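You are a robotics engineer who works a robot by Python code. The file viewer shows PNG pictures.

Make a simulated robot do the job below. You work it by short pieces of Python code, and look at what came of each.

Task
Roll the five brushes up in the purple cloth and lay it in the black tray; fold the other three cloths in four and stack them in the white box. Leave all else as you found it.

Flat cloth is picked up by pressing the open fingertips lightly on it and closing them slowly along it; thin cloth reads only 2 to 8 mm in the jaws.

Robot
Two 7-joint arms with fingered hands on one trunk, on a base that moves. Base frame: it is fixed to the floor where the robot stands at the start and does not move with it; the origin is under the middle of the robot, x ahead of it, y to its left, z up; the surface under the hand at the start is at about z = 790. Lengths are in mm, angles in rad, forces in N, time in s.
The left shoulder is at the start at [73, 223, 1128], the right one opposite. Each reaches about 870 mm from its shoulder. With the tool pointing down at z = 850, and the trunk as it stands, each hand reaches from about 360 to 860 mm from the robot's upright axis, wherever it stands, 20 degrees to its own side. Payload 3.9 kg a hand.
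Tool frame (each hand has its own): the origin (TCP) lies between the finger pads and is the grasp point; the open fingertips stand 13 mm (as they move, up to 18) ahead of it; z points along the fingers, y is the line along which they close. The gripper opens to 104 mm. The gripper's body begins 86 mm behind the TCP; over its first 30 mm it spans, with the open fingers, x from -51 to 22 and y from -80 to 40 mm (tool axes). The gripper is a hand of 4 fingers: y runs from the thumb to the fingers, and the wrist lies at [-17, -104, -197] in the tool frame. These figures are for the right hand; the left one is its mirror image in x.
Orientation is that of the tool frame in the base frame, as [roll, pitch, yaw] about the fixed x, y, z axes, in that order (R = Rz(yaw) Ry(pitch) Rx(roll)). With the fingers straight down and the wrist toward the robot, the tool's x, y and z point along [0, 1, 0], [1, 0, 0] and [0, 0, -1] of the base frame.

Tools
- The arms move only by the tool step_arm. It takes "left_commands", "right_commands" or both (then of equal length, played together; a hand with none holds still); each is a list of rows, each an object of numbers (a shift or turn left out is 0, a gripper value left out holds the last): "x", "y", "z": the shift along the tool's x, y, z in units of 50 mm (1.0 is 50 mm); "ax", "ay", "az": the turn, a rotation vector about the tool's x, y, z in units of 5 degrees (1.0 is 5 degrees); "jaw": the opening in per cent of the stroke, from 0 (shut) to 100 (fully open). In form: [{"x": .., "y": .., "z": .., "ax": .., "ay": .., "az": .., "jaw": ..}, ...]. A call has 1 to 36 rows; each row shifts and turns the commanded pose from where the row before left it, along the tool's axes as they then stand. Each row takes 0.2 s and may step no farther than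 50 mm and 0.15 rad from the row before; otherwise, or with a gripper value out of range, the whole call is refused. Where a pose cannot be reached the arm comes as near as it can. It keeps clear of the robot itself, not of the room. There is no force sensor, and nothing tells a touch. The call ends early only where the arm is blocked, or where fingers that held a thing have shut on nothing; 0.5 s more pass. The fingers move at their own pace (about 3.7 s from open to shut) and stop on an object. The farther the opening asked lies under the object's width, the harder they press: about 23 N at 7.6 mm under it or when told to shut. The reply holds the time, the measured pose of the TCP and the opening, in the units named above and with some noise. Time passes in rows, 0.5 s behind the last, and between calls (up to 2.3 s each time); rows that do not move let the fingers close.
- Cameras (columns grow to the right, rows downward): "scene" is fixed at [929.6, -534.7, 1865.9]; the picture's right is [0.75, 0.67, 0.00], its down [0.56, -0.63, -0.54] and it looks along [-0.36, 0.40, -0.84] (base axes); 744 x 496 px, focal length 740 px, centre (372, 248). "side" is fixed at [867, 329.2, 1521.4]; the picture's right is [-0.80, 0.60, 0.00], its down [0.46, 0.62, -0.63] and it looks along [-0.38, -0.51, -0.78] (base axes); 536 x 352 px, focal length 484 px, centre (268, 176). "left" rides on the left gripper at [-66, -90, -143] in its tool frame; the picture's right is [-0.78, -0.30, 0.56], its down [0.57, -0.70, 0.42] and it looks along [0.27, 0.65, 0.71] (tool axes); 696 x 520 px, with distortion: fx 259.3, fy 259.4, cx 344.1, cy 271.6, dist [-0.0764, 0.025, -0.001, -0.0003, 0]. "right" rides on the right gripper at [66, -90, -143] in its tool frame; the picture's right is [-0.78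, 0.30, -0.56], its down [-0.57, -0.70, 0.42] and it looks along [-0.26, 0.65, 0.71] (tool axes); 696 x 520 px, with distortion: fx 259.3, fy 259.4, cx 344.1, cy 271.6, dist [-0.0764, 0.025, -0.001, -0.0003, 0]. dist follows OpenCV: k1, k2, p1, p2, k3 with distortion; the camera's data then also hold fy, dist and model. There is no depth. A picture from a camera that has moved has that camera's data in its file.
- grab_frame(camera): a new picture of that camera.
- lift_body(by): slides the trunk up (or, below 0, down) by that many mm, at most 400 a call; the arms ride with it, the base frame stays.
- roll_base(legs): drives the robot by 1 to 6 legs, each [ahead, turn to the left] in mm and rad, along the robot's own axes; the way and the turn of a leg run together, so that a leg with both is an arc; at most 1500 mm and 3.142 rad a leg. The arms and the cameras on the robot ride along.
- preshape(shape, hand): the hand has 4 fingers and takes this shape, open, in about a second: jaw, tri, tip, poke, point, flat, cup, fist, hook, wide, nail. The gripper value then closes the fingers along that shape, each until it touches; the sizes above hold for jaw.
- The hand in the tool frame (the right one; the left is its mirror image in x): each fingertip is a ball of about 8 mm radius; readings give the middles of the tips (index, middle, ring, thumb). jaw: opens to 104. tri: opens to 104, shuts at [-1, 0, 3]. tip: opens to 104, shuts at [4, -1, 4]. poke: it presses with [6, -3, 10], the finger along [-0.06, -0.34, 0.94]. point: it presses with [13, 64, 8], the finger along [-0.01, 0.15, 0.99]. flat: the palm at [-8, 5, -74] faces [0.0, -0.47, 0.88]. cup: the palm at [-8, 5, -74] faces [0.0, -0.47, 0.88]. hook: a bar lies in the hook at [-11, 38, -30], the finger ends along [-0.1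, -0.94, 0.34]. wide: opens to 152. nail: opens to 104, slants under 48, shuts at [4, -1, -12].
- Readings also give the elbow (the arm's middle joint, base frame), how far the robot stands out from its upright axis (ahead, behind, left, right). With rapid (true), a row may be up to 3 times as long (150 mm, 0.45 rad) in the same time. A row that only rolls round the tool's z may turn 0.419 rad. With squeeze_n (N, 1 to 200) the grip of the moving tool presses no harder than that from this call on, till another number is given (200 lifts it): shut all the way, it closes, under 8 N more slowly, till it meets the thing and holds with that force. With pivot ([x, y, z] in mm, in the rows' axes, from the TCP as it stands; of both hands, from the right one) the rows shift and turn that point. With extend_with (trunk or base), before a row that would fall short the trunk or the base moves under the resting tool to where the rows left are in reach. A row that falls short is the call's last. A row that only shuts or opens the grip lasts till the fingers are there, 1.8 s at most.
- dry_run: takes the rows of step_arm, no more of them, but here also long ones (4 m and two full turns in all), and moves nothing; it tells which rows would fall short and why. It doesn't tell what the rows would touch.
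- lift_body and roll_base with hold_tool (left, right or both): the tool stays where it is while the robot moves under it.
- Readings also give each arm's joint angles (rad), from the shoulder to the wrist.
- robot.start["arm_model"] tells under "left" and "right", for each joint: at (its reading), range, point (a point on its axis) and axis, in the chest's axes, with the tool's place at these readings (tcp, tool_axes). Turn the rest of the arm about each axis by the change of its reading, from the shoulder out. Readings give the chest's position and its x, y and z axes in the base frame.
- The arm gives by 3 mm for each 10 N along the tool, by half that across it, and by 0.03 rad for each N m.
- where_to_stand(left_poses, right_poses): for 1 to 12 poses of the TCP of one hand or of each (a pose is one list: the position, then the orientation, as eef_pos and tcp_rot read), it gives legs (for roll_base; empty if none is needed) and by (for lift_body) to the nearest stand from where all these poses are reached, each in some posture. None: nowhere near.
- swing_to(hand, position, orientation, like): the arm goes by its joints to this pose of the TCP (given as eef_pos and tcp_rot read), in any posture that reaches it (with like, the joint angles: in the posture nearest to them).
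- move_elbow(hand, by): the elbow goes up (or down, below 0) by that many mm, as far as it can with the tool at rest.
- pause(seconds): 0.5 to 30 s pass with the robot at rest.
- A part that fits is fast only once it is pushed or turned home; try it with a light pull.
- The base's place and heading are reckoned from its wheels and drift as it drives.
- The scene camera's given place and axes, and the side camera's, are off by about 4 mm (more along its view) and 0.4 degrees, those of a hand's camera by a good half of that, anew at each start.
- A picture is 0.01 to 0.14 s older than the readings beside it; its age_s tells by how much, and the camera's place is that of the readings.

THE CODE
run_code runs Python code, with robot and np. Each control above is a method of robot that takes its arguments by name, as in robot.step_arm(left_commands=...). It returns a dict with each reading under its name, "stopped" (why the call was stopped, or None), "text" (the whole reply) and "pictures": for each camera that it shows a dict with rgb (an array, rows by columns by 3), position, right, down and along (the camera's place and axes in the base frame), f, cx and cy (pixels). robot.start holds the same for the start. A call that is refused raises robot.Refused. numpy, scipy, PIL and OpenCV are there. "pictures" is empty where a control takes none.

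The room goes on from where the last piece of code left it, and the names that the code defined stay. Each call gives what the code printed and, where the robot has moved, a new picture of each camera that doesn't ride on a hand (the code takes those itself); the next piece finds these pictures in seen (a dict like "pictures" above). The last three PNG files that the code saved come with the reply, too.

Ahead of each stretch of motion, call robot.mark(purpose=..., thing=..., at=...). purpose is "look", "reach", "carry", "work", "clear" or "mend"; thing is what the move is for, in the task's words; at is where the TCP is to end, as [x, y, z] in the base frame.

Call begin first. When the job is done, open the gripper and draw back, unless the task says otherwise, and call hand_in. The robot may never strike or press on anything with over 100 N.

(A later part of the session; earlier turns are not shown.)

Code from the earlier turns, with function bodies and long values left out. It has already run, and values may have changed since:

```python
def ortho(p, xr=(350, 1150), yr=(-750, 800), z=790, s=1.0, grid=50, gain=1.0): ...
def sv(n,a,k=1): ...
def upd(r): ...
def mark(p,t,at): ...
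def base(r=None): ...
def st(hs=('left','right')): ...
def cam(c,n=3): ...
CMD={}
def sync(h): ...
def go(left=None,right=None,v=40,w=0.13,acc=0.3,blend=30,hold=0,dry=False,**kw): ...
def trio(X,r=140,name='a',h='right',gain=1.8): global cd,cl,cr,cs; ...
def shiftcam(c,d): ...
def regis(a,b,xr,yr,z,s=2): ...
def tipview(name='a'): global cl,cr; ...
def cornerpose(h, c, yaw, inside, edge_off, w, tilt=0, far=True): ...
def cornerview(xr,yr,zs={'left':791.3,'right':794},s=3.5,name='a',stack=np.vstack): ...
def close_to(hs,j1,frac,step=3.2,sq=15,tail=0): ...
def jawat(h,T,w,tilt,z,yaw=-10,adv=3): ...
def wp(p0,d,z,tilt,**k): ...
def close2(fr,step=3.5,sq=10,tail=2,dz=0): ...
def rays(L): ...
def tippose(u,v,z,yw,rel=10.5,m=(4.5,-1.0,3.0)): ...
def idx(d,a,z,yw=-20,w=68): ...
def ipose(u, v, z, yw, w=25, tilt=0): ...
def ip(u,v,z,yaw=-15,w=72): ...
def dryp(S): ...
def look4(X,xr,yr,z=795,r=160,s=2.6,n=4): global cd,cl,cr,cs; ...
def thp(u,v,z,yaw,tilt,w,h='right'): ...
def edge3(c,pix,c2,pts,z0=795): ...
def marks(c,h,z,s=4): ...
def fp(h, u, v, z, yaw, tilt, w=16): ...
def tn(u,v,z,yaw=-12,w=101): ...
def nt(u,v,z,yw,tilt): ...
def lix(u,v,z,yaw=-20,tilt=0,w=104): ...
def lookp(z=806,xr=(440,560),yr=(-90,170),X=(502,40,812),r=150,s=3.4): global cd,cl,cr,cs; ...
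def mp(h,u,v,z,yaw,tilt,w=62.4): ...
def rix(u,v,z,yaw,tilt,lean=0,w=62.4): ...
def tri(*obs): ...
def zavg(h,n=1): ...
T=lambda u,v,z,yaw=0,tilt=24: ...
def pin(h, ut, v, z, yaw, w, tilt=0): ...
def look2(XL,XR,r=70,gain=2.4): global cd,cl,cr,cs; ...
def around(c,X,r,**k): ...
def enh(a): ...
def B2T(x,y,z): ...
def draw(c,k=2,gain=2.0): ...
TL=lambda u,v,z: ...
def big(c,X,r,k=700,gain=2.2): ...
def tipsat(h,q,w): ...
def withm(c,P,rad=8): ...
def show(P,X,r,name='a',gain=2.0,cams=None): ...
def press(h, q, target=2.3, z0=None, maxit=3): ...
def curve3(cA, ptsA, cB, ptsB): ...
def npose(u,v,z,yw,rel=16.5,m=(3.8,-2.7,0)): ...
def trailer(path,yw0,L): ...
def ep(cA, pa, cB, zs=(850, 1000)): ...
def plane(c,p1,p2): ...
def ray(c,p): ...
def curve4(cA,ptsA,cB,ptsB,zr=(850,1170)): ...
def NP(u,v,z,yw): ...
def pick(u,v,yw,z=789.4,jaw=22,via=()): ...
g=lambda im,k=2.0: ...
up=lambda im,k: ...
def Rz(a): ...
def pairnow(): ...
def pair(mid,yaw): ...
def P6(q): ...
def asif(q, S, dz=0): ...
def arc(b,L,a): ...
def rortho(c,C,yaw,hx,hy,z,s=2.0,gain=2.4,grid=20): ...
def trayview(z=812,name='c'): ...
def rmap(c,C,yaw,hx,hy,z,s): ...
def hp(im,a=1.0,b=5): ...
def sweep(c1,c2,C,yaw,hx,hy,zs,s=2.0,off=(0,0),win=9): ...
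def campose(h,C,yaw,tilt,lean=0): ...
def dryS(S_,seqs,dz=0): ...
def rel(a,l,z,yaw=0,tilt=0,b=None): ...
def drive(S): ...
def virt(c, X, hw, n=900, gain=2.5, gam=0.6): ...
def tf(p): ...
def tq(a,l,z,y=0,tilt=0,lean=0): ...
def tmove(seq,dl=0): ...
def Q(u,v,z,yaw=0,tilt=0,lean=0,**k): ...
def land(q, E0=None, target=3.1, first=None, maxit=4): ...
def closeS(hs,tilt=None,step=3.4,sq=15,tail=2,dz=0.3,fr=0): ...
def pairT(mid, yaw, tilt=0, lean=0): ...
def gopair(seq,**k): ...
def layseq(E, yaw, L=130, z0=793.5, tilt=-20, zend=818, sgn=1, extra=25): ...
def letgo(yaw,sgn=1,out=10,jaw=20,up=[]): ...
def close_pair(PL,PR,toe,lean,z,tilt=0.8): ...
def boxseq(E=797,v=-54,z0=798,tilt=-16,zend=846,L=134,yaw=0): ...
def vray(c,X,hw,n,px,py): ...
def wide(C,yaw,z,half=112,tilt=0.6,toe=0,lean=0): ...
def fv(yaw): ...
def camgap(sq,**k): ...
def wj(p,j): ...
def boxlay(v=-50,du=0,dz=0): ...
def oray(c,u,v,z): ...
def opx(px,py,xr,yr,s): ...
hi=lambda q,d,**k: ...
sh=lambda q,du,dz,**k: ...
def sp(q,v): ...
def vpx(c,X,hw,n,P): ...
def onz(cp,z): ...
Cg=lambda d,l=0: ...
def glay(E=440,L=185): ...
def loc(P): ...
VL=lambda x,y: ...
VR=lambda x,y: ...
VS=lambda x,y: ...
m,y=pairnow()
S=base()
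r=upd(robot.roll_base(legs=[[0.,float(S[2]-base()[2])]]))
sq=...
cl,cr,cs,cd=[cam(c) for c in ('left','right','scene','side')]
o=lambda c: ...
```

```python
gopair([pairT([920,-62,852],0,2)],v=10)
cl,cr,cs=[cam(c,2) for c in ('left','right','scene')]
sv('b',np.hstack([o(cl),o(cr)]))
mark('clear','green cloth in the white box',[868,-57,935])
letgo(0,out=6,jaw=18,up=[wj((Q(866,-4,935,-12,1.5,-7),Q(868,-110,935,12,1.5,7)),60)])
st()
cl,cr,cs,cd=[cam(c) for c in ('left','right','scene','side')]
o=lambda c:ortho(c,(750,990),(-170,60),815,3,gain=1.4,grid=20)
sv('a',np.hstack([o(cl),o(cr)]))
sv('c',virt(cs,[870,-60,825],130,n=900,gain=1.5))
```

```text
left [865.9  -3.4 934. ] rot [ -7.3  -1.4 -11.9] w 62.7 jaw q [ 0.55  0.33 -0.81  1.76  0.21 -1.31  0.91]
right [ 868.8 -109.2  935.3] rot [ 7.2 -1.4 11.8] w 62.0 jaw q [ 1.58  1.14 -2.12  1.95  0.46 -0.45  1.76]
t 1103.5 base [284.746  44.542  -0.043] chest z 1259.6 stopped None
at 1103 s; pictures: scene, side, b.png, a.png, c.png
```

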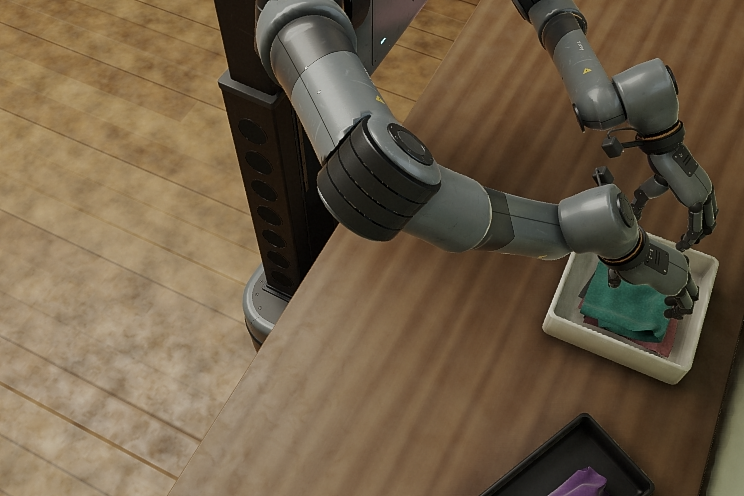

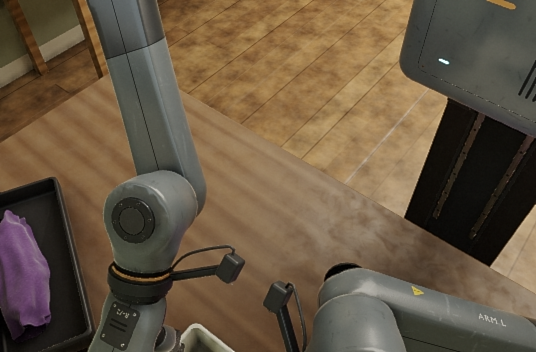

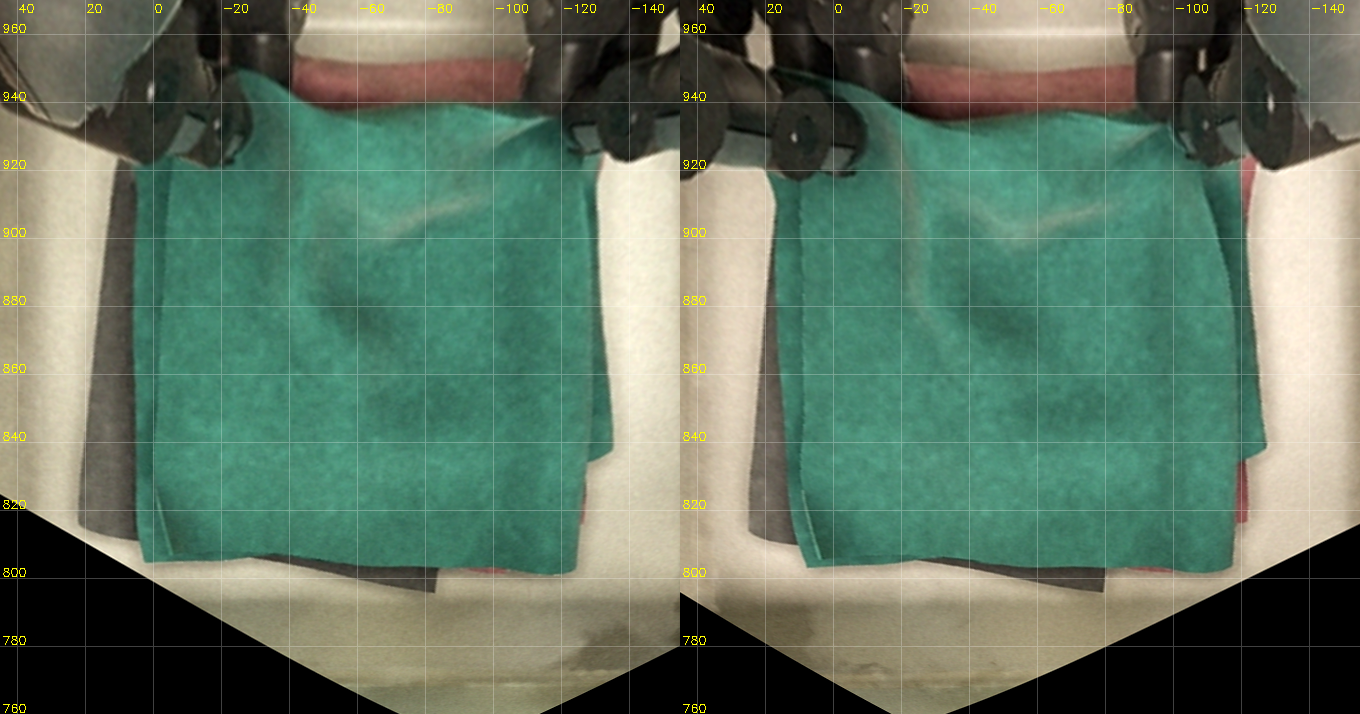

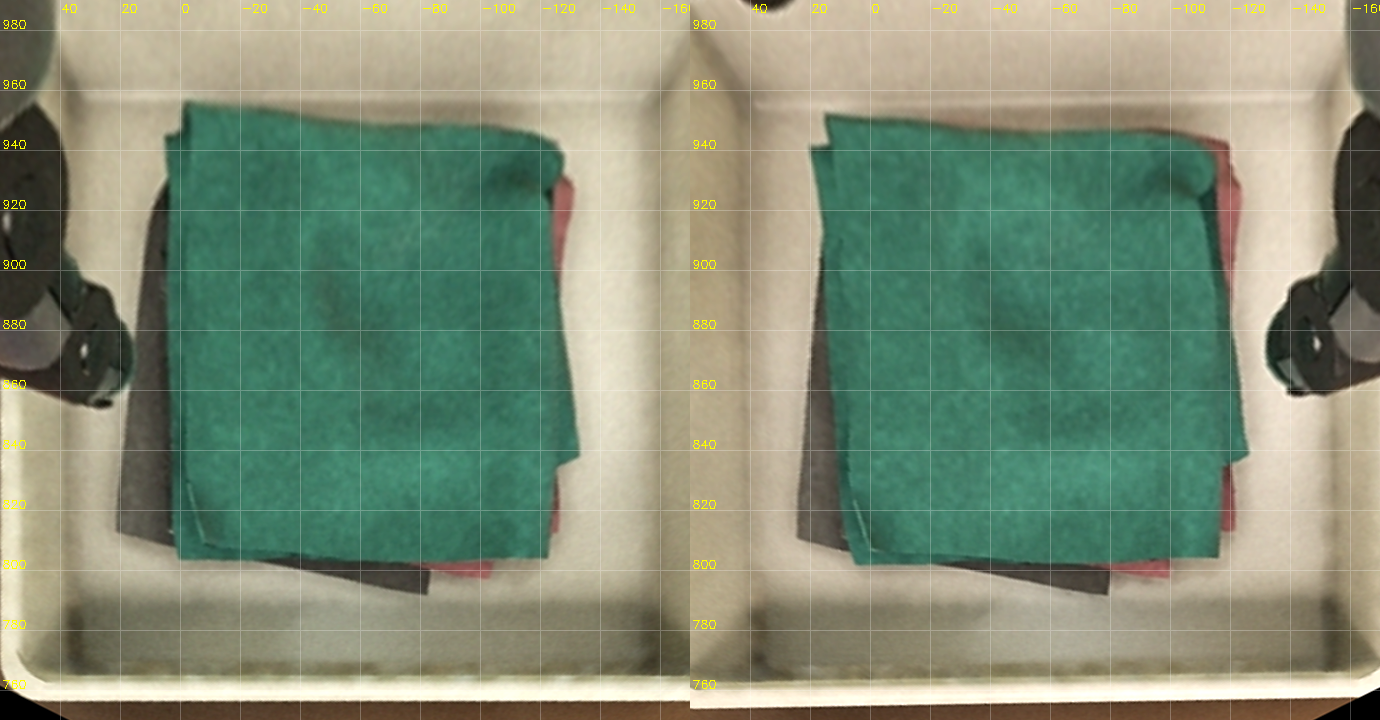

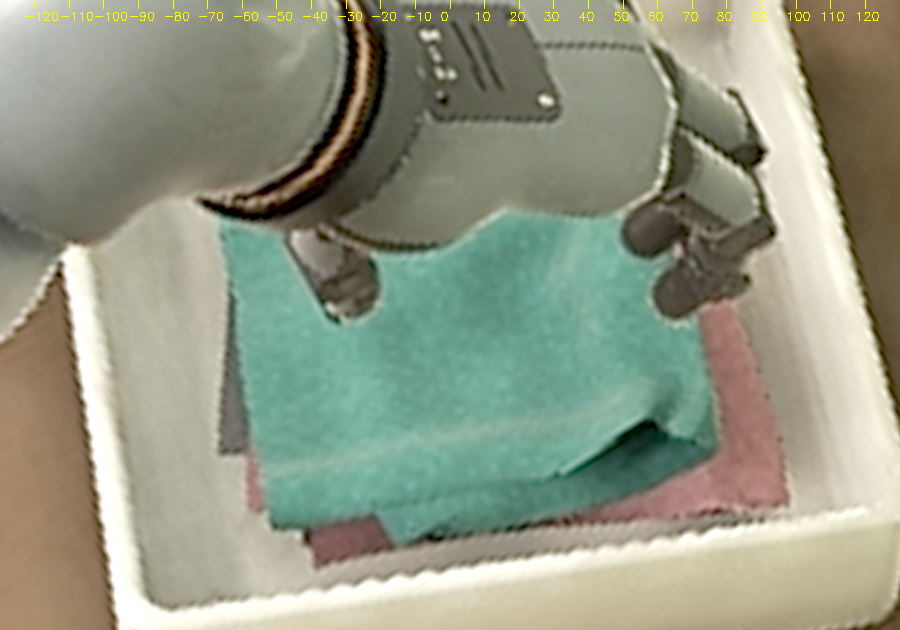

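```python
xr,yr=(750,990),(-170,60)
for nm,a,b in [('grey corner',(428,595),(1108-690,594)),('grey left',(117,531),(797-690,538)),('green near right',(548,557),(1219-690,557)),('green low end',(579,455),(1249-690,455)),('far left',(185,102),(826-690,114)),('far left 2',(166,136),(811-690,147)),('right notch',(548,197),(1200-690,198))]:
    A=opx(*a,xr,yr,3); B=opx(*b,xr,yr,3); print(nm,rays([oray(cl,*A,815),oray(cr,B[0]+1,B[1]-5.5,815)]))
X=[870,-60,825]
print(rays([oray(cl,*opx(548,197,xr,yr,3),815),vray(cs,X,130,900,655,422)]), rays([oray(cl,*opx(548,557,xr,yr,3),815),vray(cs,X,130,900,272,527)]))
```

```text
grey corner (array([793.6, -85. , 802.8]), [0.7, 0.7])
grey left (array([814.3,  23.1, 803.7]), [0.7, 0.7])
green near right (array([ 804.2, -121.2,  819.4]), [0.5, 0.5])
green low end (array([ 837.1, -130.6,  821.3]), [0.5, 0.5])
far left (array([919.4,  -7.3, 864.6]), [0.8, 0.8])
far left 2 (array([913.6,  -1.5, 859.6]), [0.7, 0.7])
right notch (array([ 904.6, -111.2,  848.8]), [0.4, 0.4])
(array([ 916.4, -114.7,  835.4]), [4.0, 4.0]) (array([ 806.6, -120.6,  820.5]), [3.0, 3.0])
at 1103 s; pictures: none, as the robot has not moved
```

```python
qL,qR=Q(864,-12,831,-12,-9,-7,jaw=100),Q(864,-108,831,12,-9,7,jaw=100)
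print(camgap([(qL,qR)])); print(tipsat('left',qL,104).round(0)); print(tipsat('right',qR,104).round(0))
mark('work','green cloth: pat its fold flat on the stack',[864,-60,831])
E0={h:zavg(h)[2] for h in ('left','right')}
go(left=[sh(qL,-22,66,jaw=100),sh(qL,-17,36,v=9),sh(qL,0,0,v=8)],right=[sh(qR,-20,66,jaw=100),sh(qR,-16,36,v=9),sh(qR,0,0,v=8)],v=11,blend=10)
print({h:(zavg(h)-[0,0,E0[h]]).round(1) for h in E0})
cl,cr,cs=[cam(c,2) for c in ('left','right','scene')]
sv('a',np.hstack([o(cl),o(cr)]))
sv('c',virt(cs,[880,-60,820],130,n=900,gain=1.5))
```

```text
29.147349236567372
[[919. -36. 819.]
 [923. -14. 816.]
 [929.  10. 817.]
 [805.   0. 838.]]
[[ 919.  -84.  819.]
 [ 923. -106.  816.]
 [ 929. -130.  817.]
 [ 805. -120.  838.]]
{'left': array([0.1, 0.4, 1.7]), 'right': array([-0.1,  1. ,  0.4])}
at 1107 s; pictures: scene, side, a.png, c.png
```

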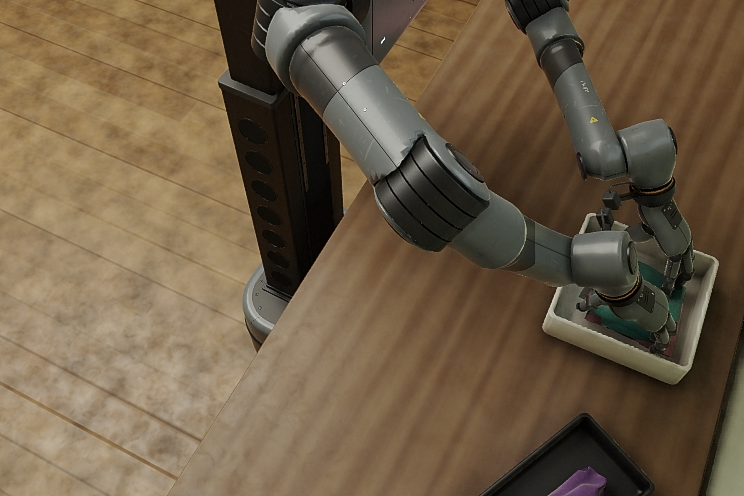

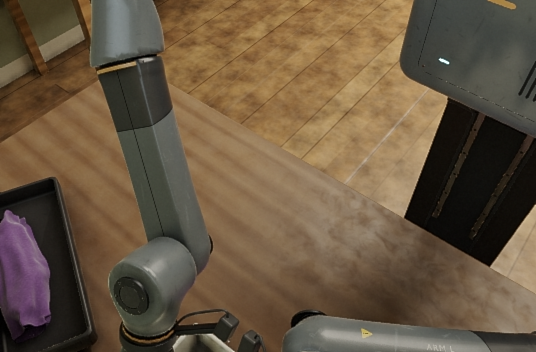

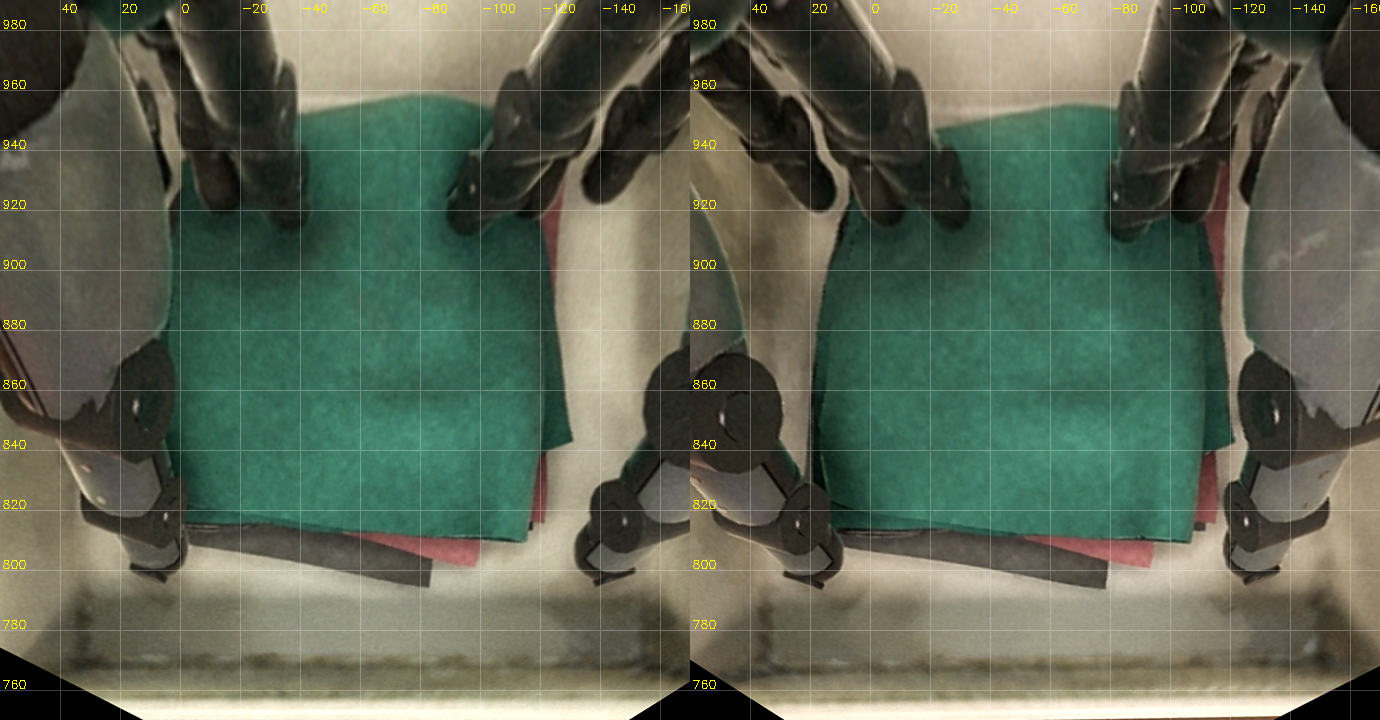

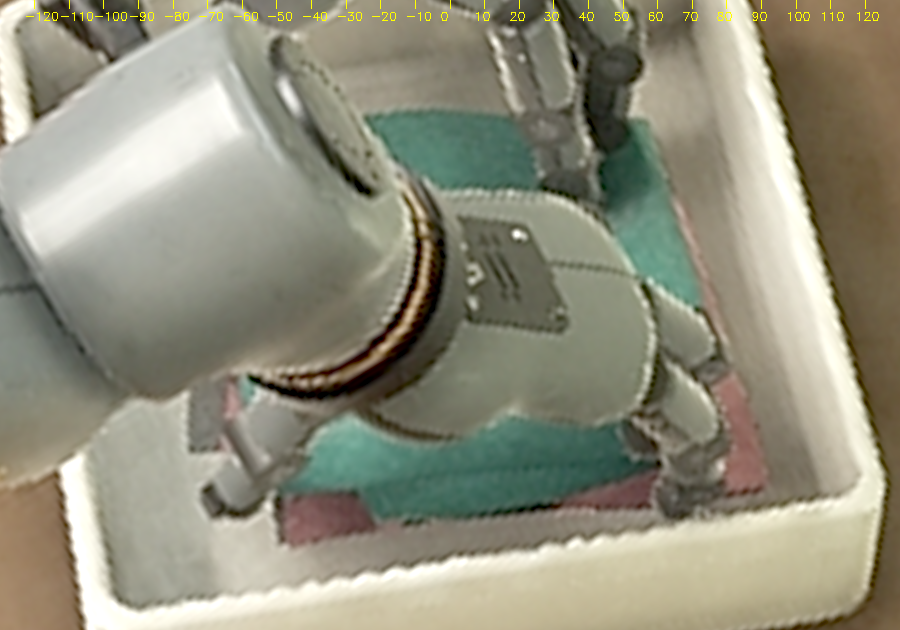

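```python
mark('clear','stack of three cloths in the white box',[830,-55,965])
a,b=sh(qL,0,50),sh(qR,0,50); a['p'][1]+=5; b['p'][1]-=5
go(left=[a,Q(830,30,965,-4,0,-3)],right=[b,Q(830,-140,965,4,0,3)],v=26,blend=18)
st()
cl,cr,cs,cd=[cam(c,4) for c in ('left','right','scene','side')]
sv('a',np.hstack([o(cl),o(cr)]))
sv('c',virt(cs,[880,-60,820],130,n=900,gain=1.5))
```

```text
left [830.4  30.3 964.3] rot [-3.1  0.1 -3.9] w 93.9 jaw q [ 0.51  0.36 -0.81  1.94  0.13 -1.57  1.01]
right [ 831.1 -138.7  965.9] rot [ 3.1 -0.1  4.1] w 95.9 jaw q [ 1.68  1.29 -2.16  2.17  0.53 -0.66  1.76]
t 1109.5 base [284.746  44.542  -0.043] chest z 1259.5 stopped None
at 1111 s; pictures: scene, side, a.png, c.png
```

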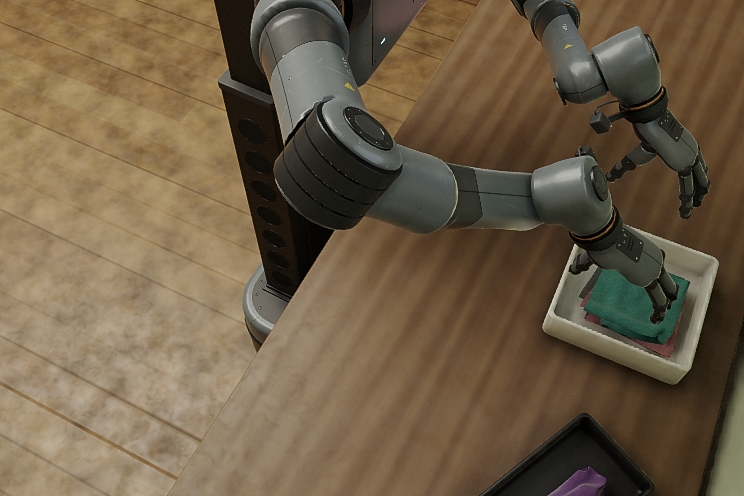

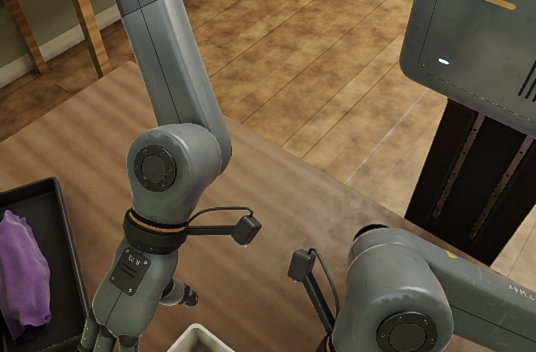

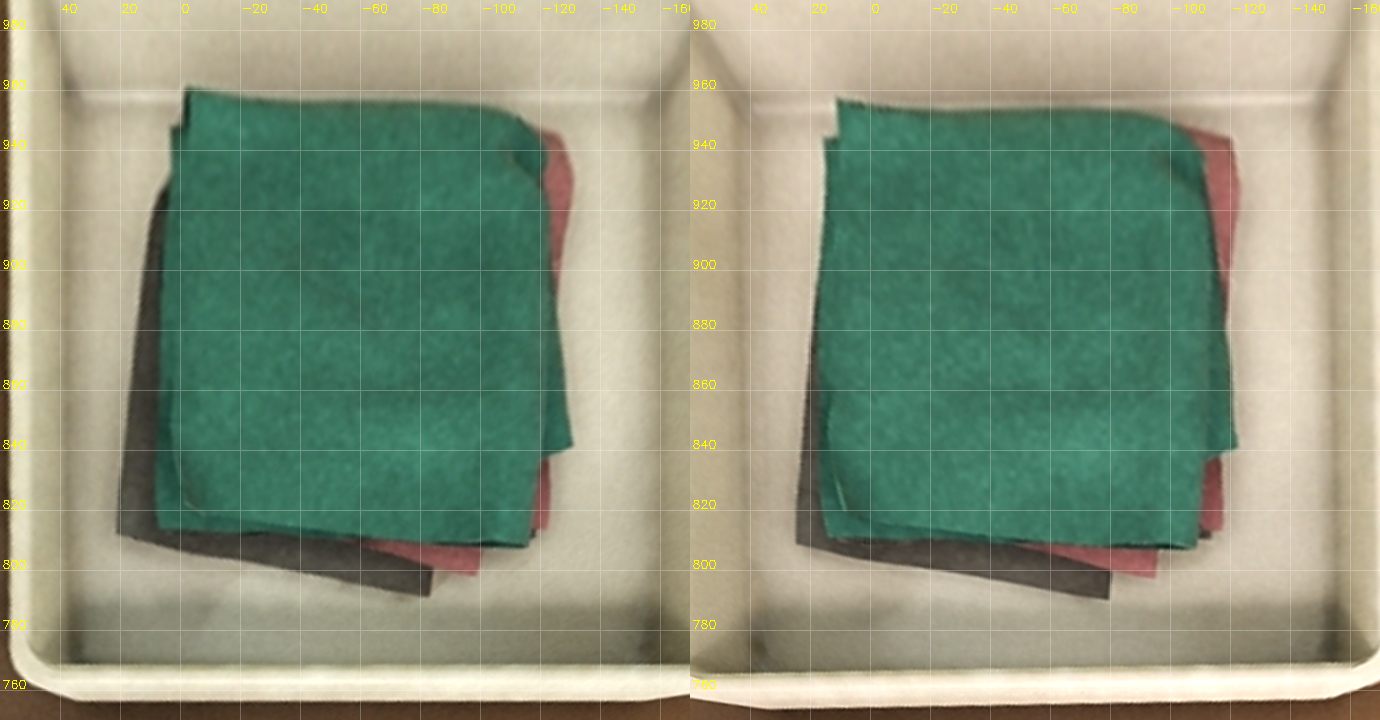

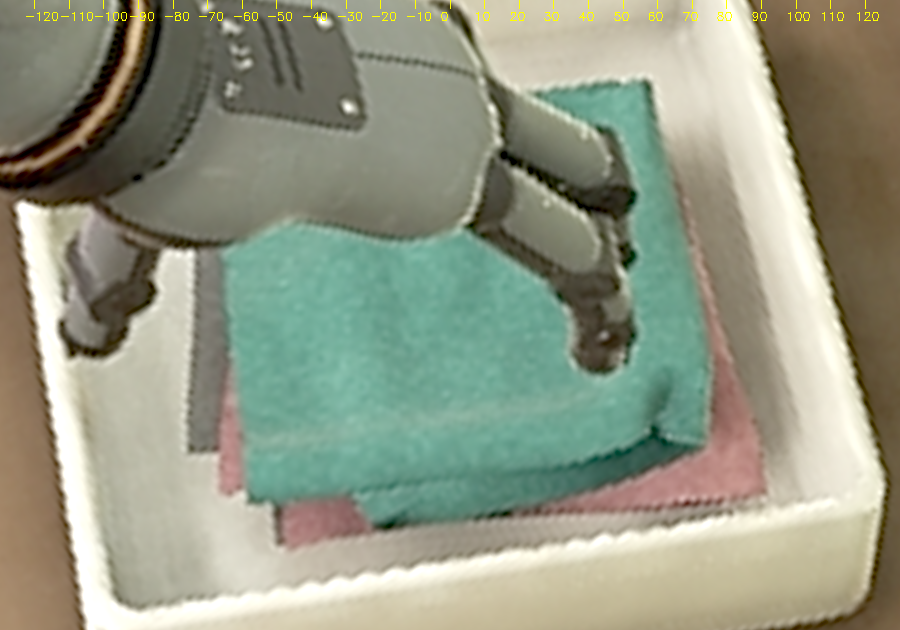

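```python
for nm,a,b in [('grey corner',(430,597),(1109-690,599)),('green near right',(528,547),(1196-690,548)),('far left',(187,88),(837-690,100)),('far left 2',(171,128),(825-690,139)),('pink far right',(561,135),(1232-690,139))]:
    A=opx(*a,xr,yr,3); B=opx(*b,xr,yr,3); print(nm,rays([oray(cl,*A,815),oray(cr,B[0]+1,B[1]-6,815)]))
X=[880,-60,820]
print(rays([oray(cl,*opx(187,88,xr,yr,3),815),vray(cs,X,130,900,650,80)]),rays([oray(cl,*opx(515,155,xr,yr,3),815),vray(cs,X,130,900,668,375)]))
cs=cam('scene',6); cd=cam('side',6)
sv('a',np.hstack([virt(cs,[848,-453,810],200,n=800,gain=1.6),virt(cd,[848,-453,810],200,n=800,gain=1.6)]))
sv('b',np.hstack([g(cl['rgb'],1.2),g(cr['rgb'],1.2)]))
```

```text
grey corner (array([793.2, -85.6, 803.9]), [0.2, 0.2])
green near right (array([ 806.5, -114.1,  821.2]), [0.3, 0.3])
far left (array([935.1,  -4.6, 846.9]), [1.1, 1.1])
far left 2 (array([927. ,   0.6, 841.8]), [1.0, 1.0])
pink far right (array([ 943.9, -126.5,  816.4]), [0.1, 0.1])
(array([948.2,  -1.8, 836.2]), [3.5, 3.5]) (array([ 930.8, -104.2,  834.4]), [5.2, 5.2])
at 1113 s; pictures: a.png, b.png
```

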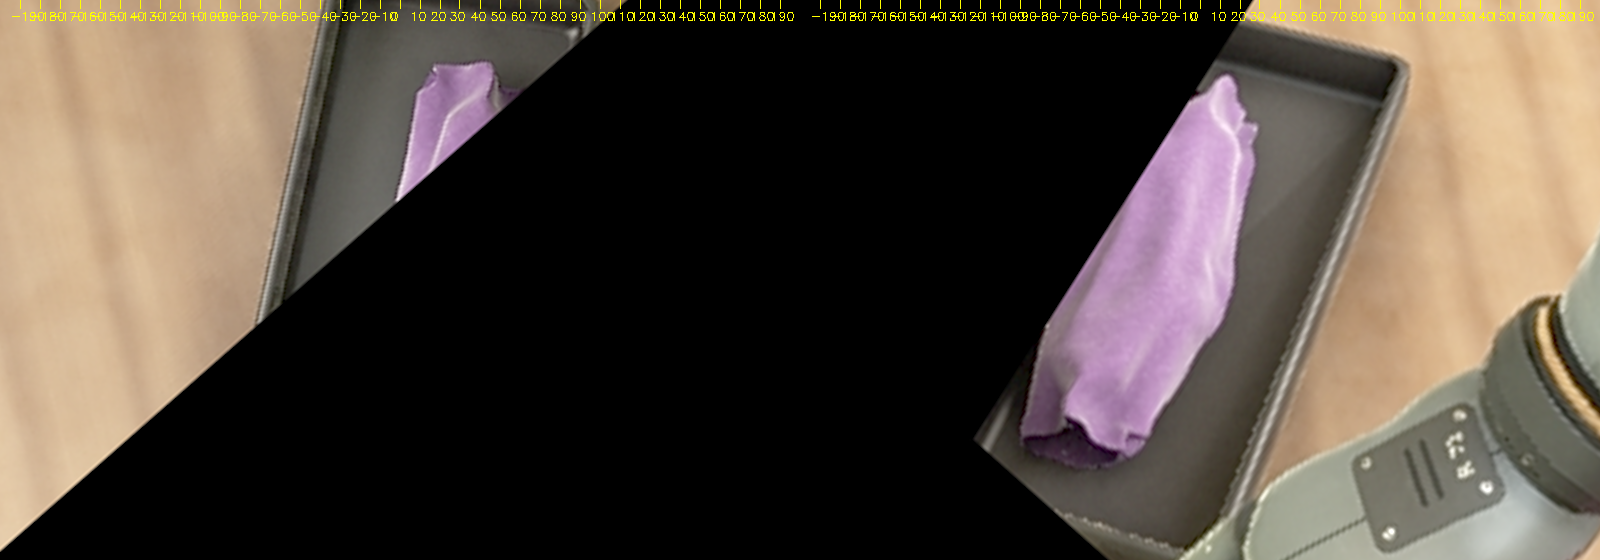

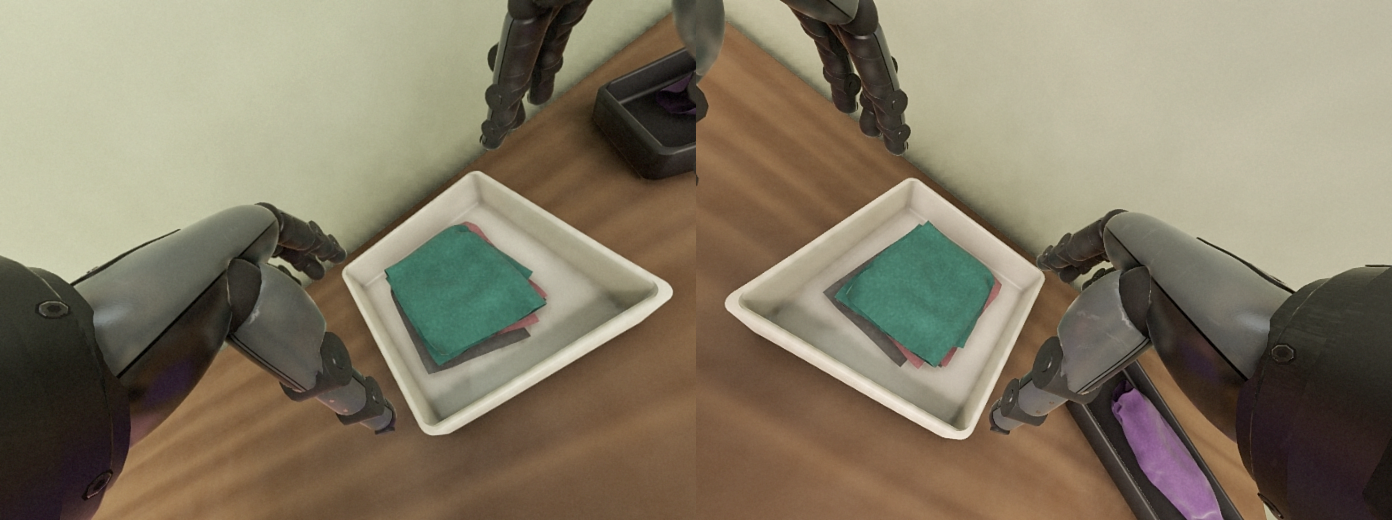

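```python
mark('clear','both hands away from box and tray',[690,30,1010])
kw=dict(left=[Q(700,240,1010,0,8,0)],right=[Q(690,-180,1010,-3,8,0)],v=32)
if go(**kw,dry=True): go(**kw)
st()
cl,cr,cs,cd=[cam(c,3) for c in ('left','right','scene','side')]
sv('b',np.hstack([g(cl['rgb'],1.2),g(cr['rgb'],1.2)]))
sv('a',virt(cs,[870,-60,820],150,n=900,gain=1.4))
```

```text
DRY 11 rows: left hand would fall short: row 9, 10, 11 (row 9: the arm would meet the robot's body; short by 11.0 mm and 0.0 rad; another posture of the arm reaches the last pose; with extend_with the robot looks for a place from which the rows are in reach)
right hand would fall short: row 9, 10, 11 (row 9: the arm would meet the robot's body; short by 7.0 mm and 0.0 rad; the last pose is in reach with the trunk moved by -50.0 mm; with extend_with the robot looks for a place from which the rows are in reach)
left fingertips at the last pose, as now bent (base frame): [[672.0, 420.0, 1016.0], [667.0, 443.0, 1014.0], [660.0, 466.0, 1017.0], [555.0, 400.0, 1000.0]]
right fingertips at the last pose, as now bent (base frame): [[766.0, 33.0, 1016.0], [774.0, 11.0, 1015.0], [779.0, -12.0, 1018.0], [655.0, -3.0, 1001.0]]
left [830.4  30.3 964.3] rot [-3.1  0.1 -3.9] w 93.9 jaw q [ 0.51  0.36 -0.81  1.94  0.13 -1.57  1.01]
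right [ 831.1 -138.7  965.9] rot [ 3.1 -0.1  4.1] w 95.9 jaw q [ 1.68  1.29 -2.16  2.17  0.53 -0.66  1.76]
t 1109.5 base [284.746  44.542  -0.043] chest z 1259.5 stopped None
at 1114 s; pictures: scene, side, b.png, a.png
```

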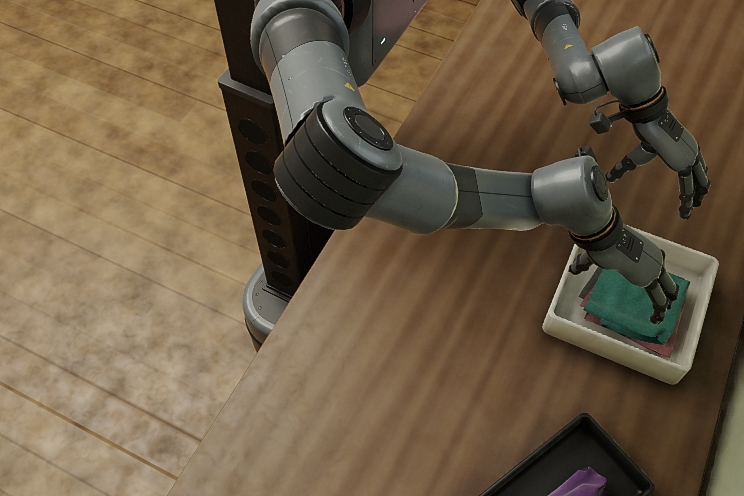

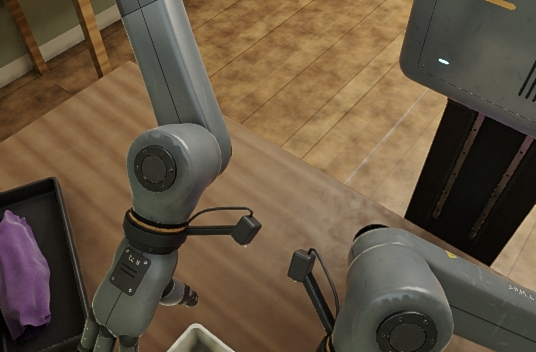

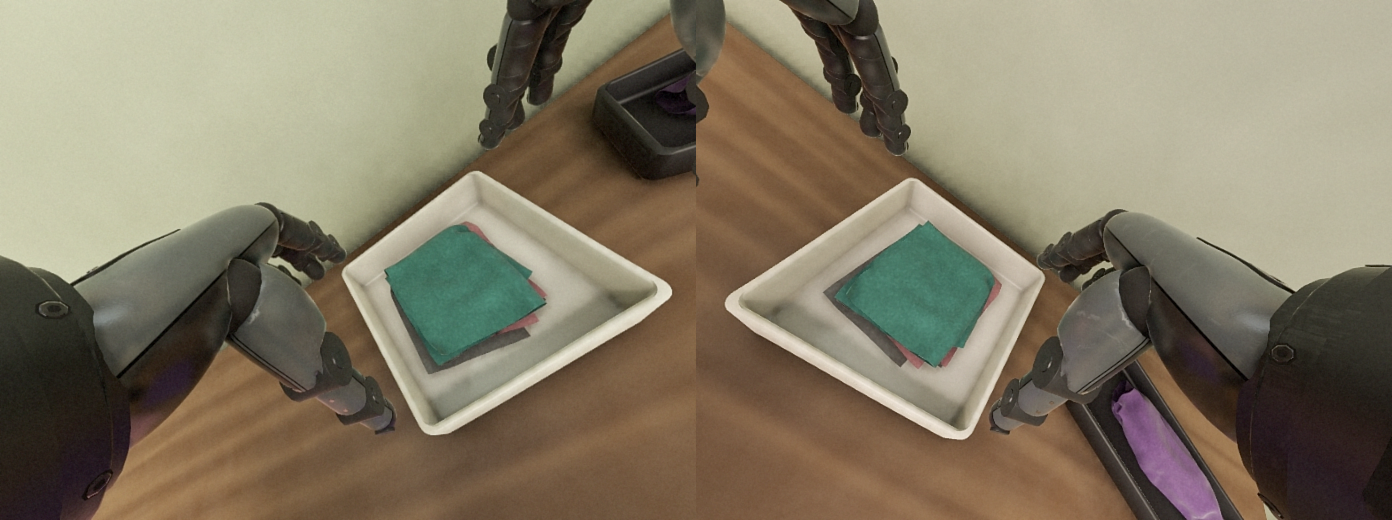

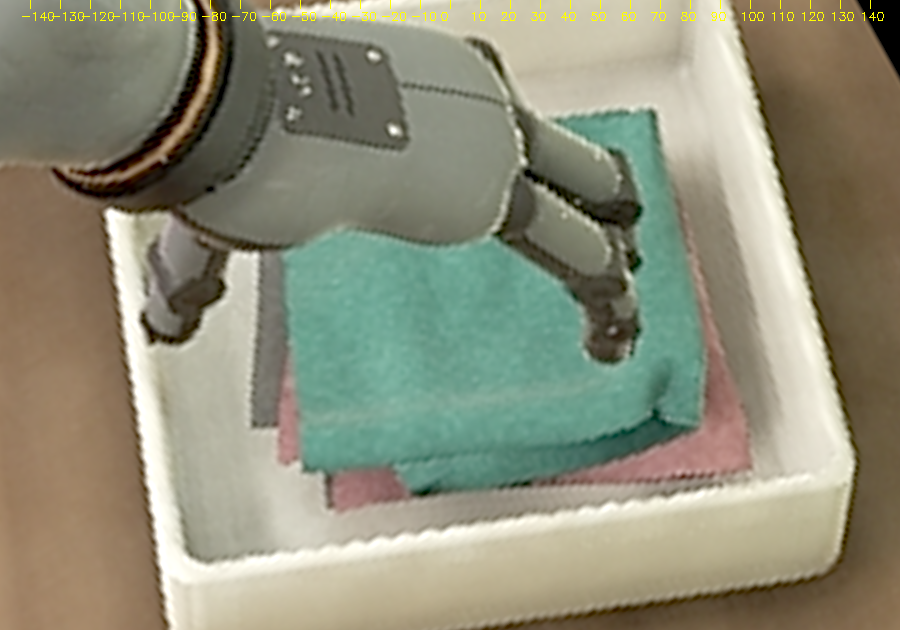

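```python
mark('clear','both hands away from box and tray',[610,-45,965])
r=upd(robot.roll_base(legs=[[-220.,0.]])); print(r['stopped'])
for h in ('left','right'): CMD[h]=sync(h)
st()
cl,cr,cs,cd=[cam(c,3) for c in ('left','right','scene','side')]
sv('b',np.hstack([g(cl['rgb'],1.2),g(cr['rgb'],1.2)]))
sv('a',virt(cs,[870,-60,820],150,n=900,gain=1.4))
```

```text
None
left [602.   38.3 965.4] rot [-3.1  0.1 -4.2] w 93.9 jaw q [ 0.51  0.36 -0.81  1.94  0.13 -1.57  1.01]
right [ 601.7 -130.6  966.2] rot [ 3.1 -0.2  3.8] w 95.9 jaw q [ 1.68  1.29 -2.17  2.17  0.53 -0.66  1.75]
t 1116.1 base [59.849 53.919 -0.043] chest z 1259.4 stopped None
at 1117 s; pictures: scene, side, b.png, a.png
```

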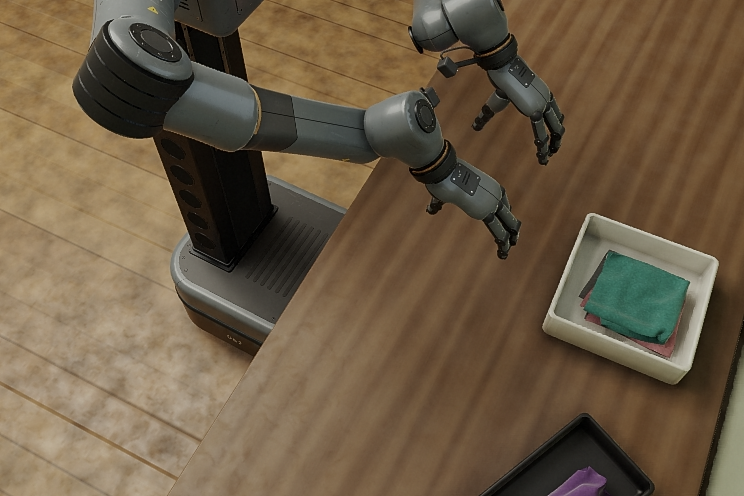

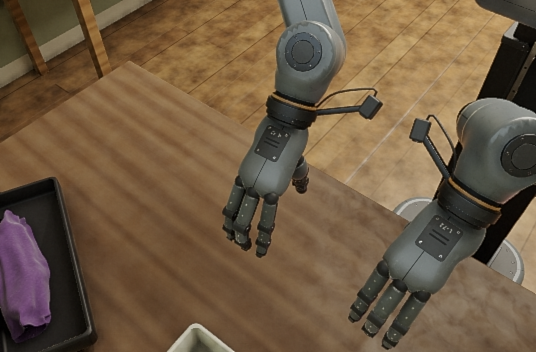

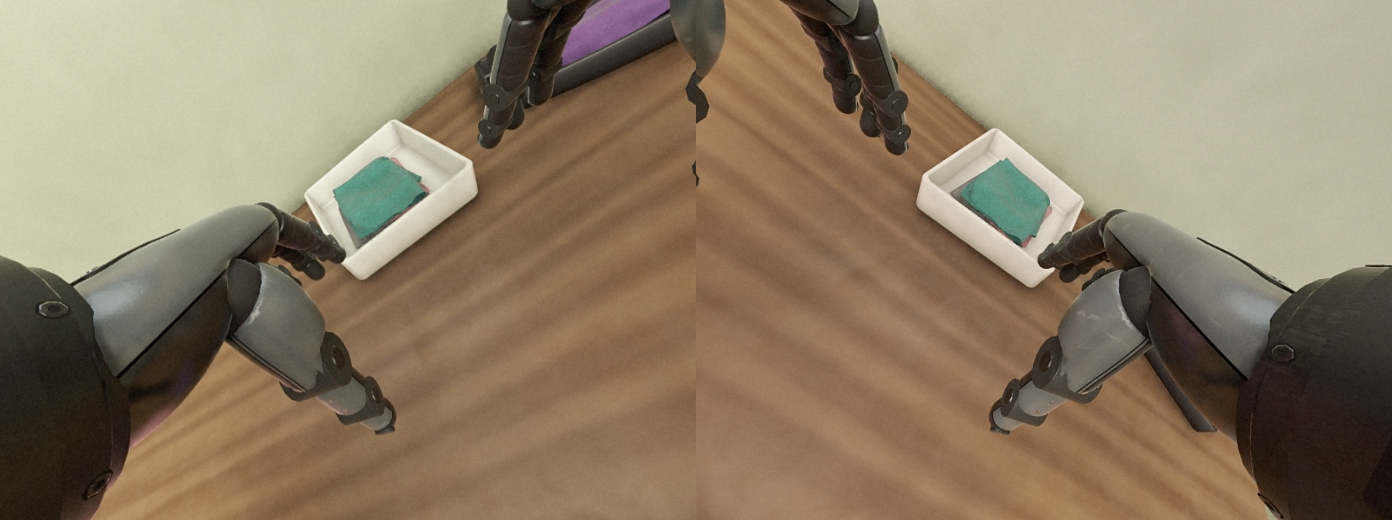

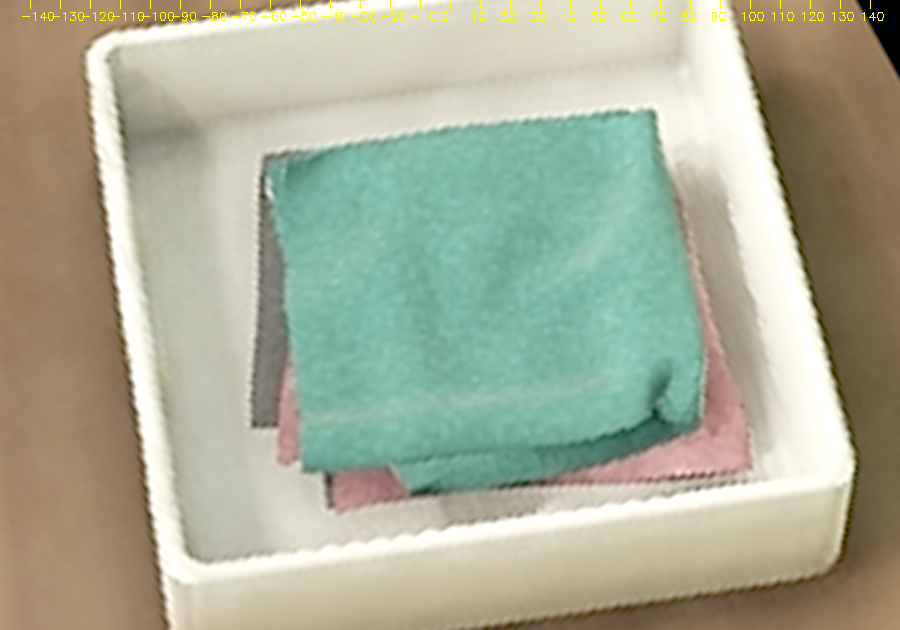

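Request:
hand_in()

```text
Handed in.
```

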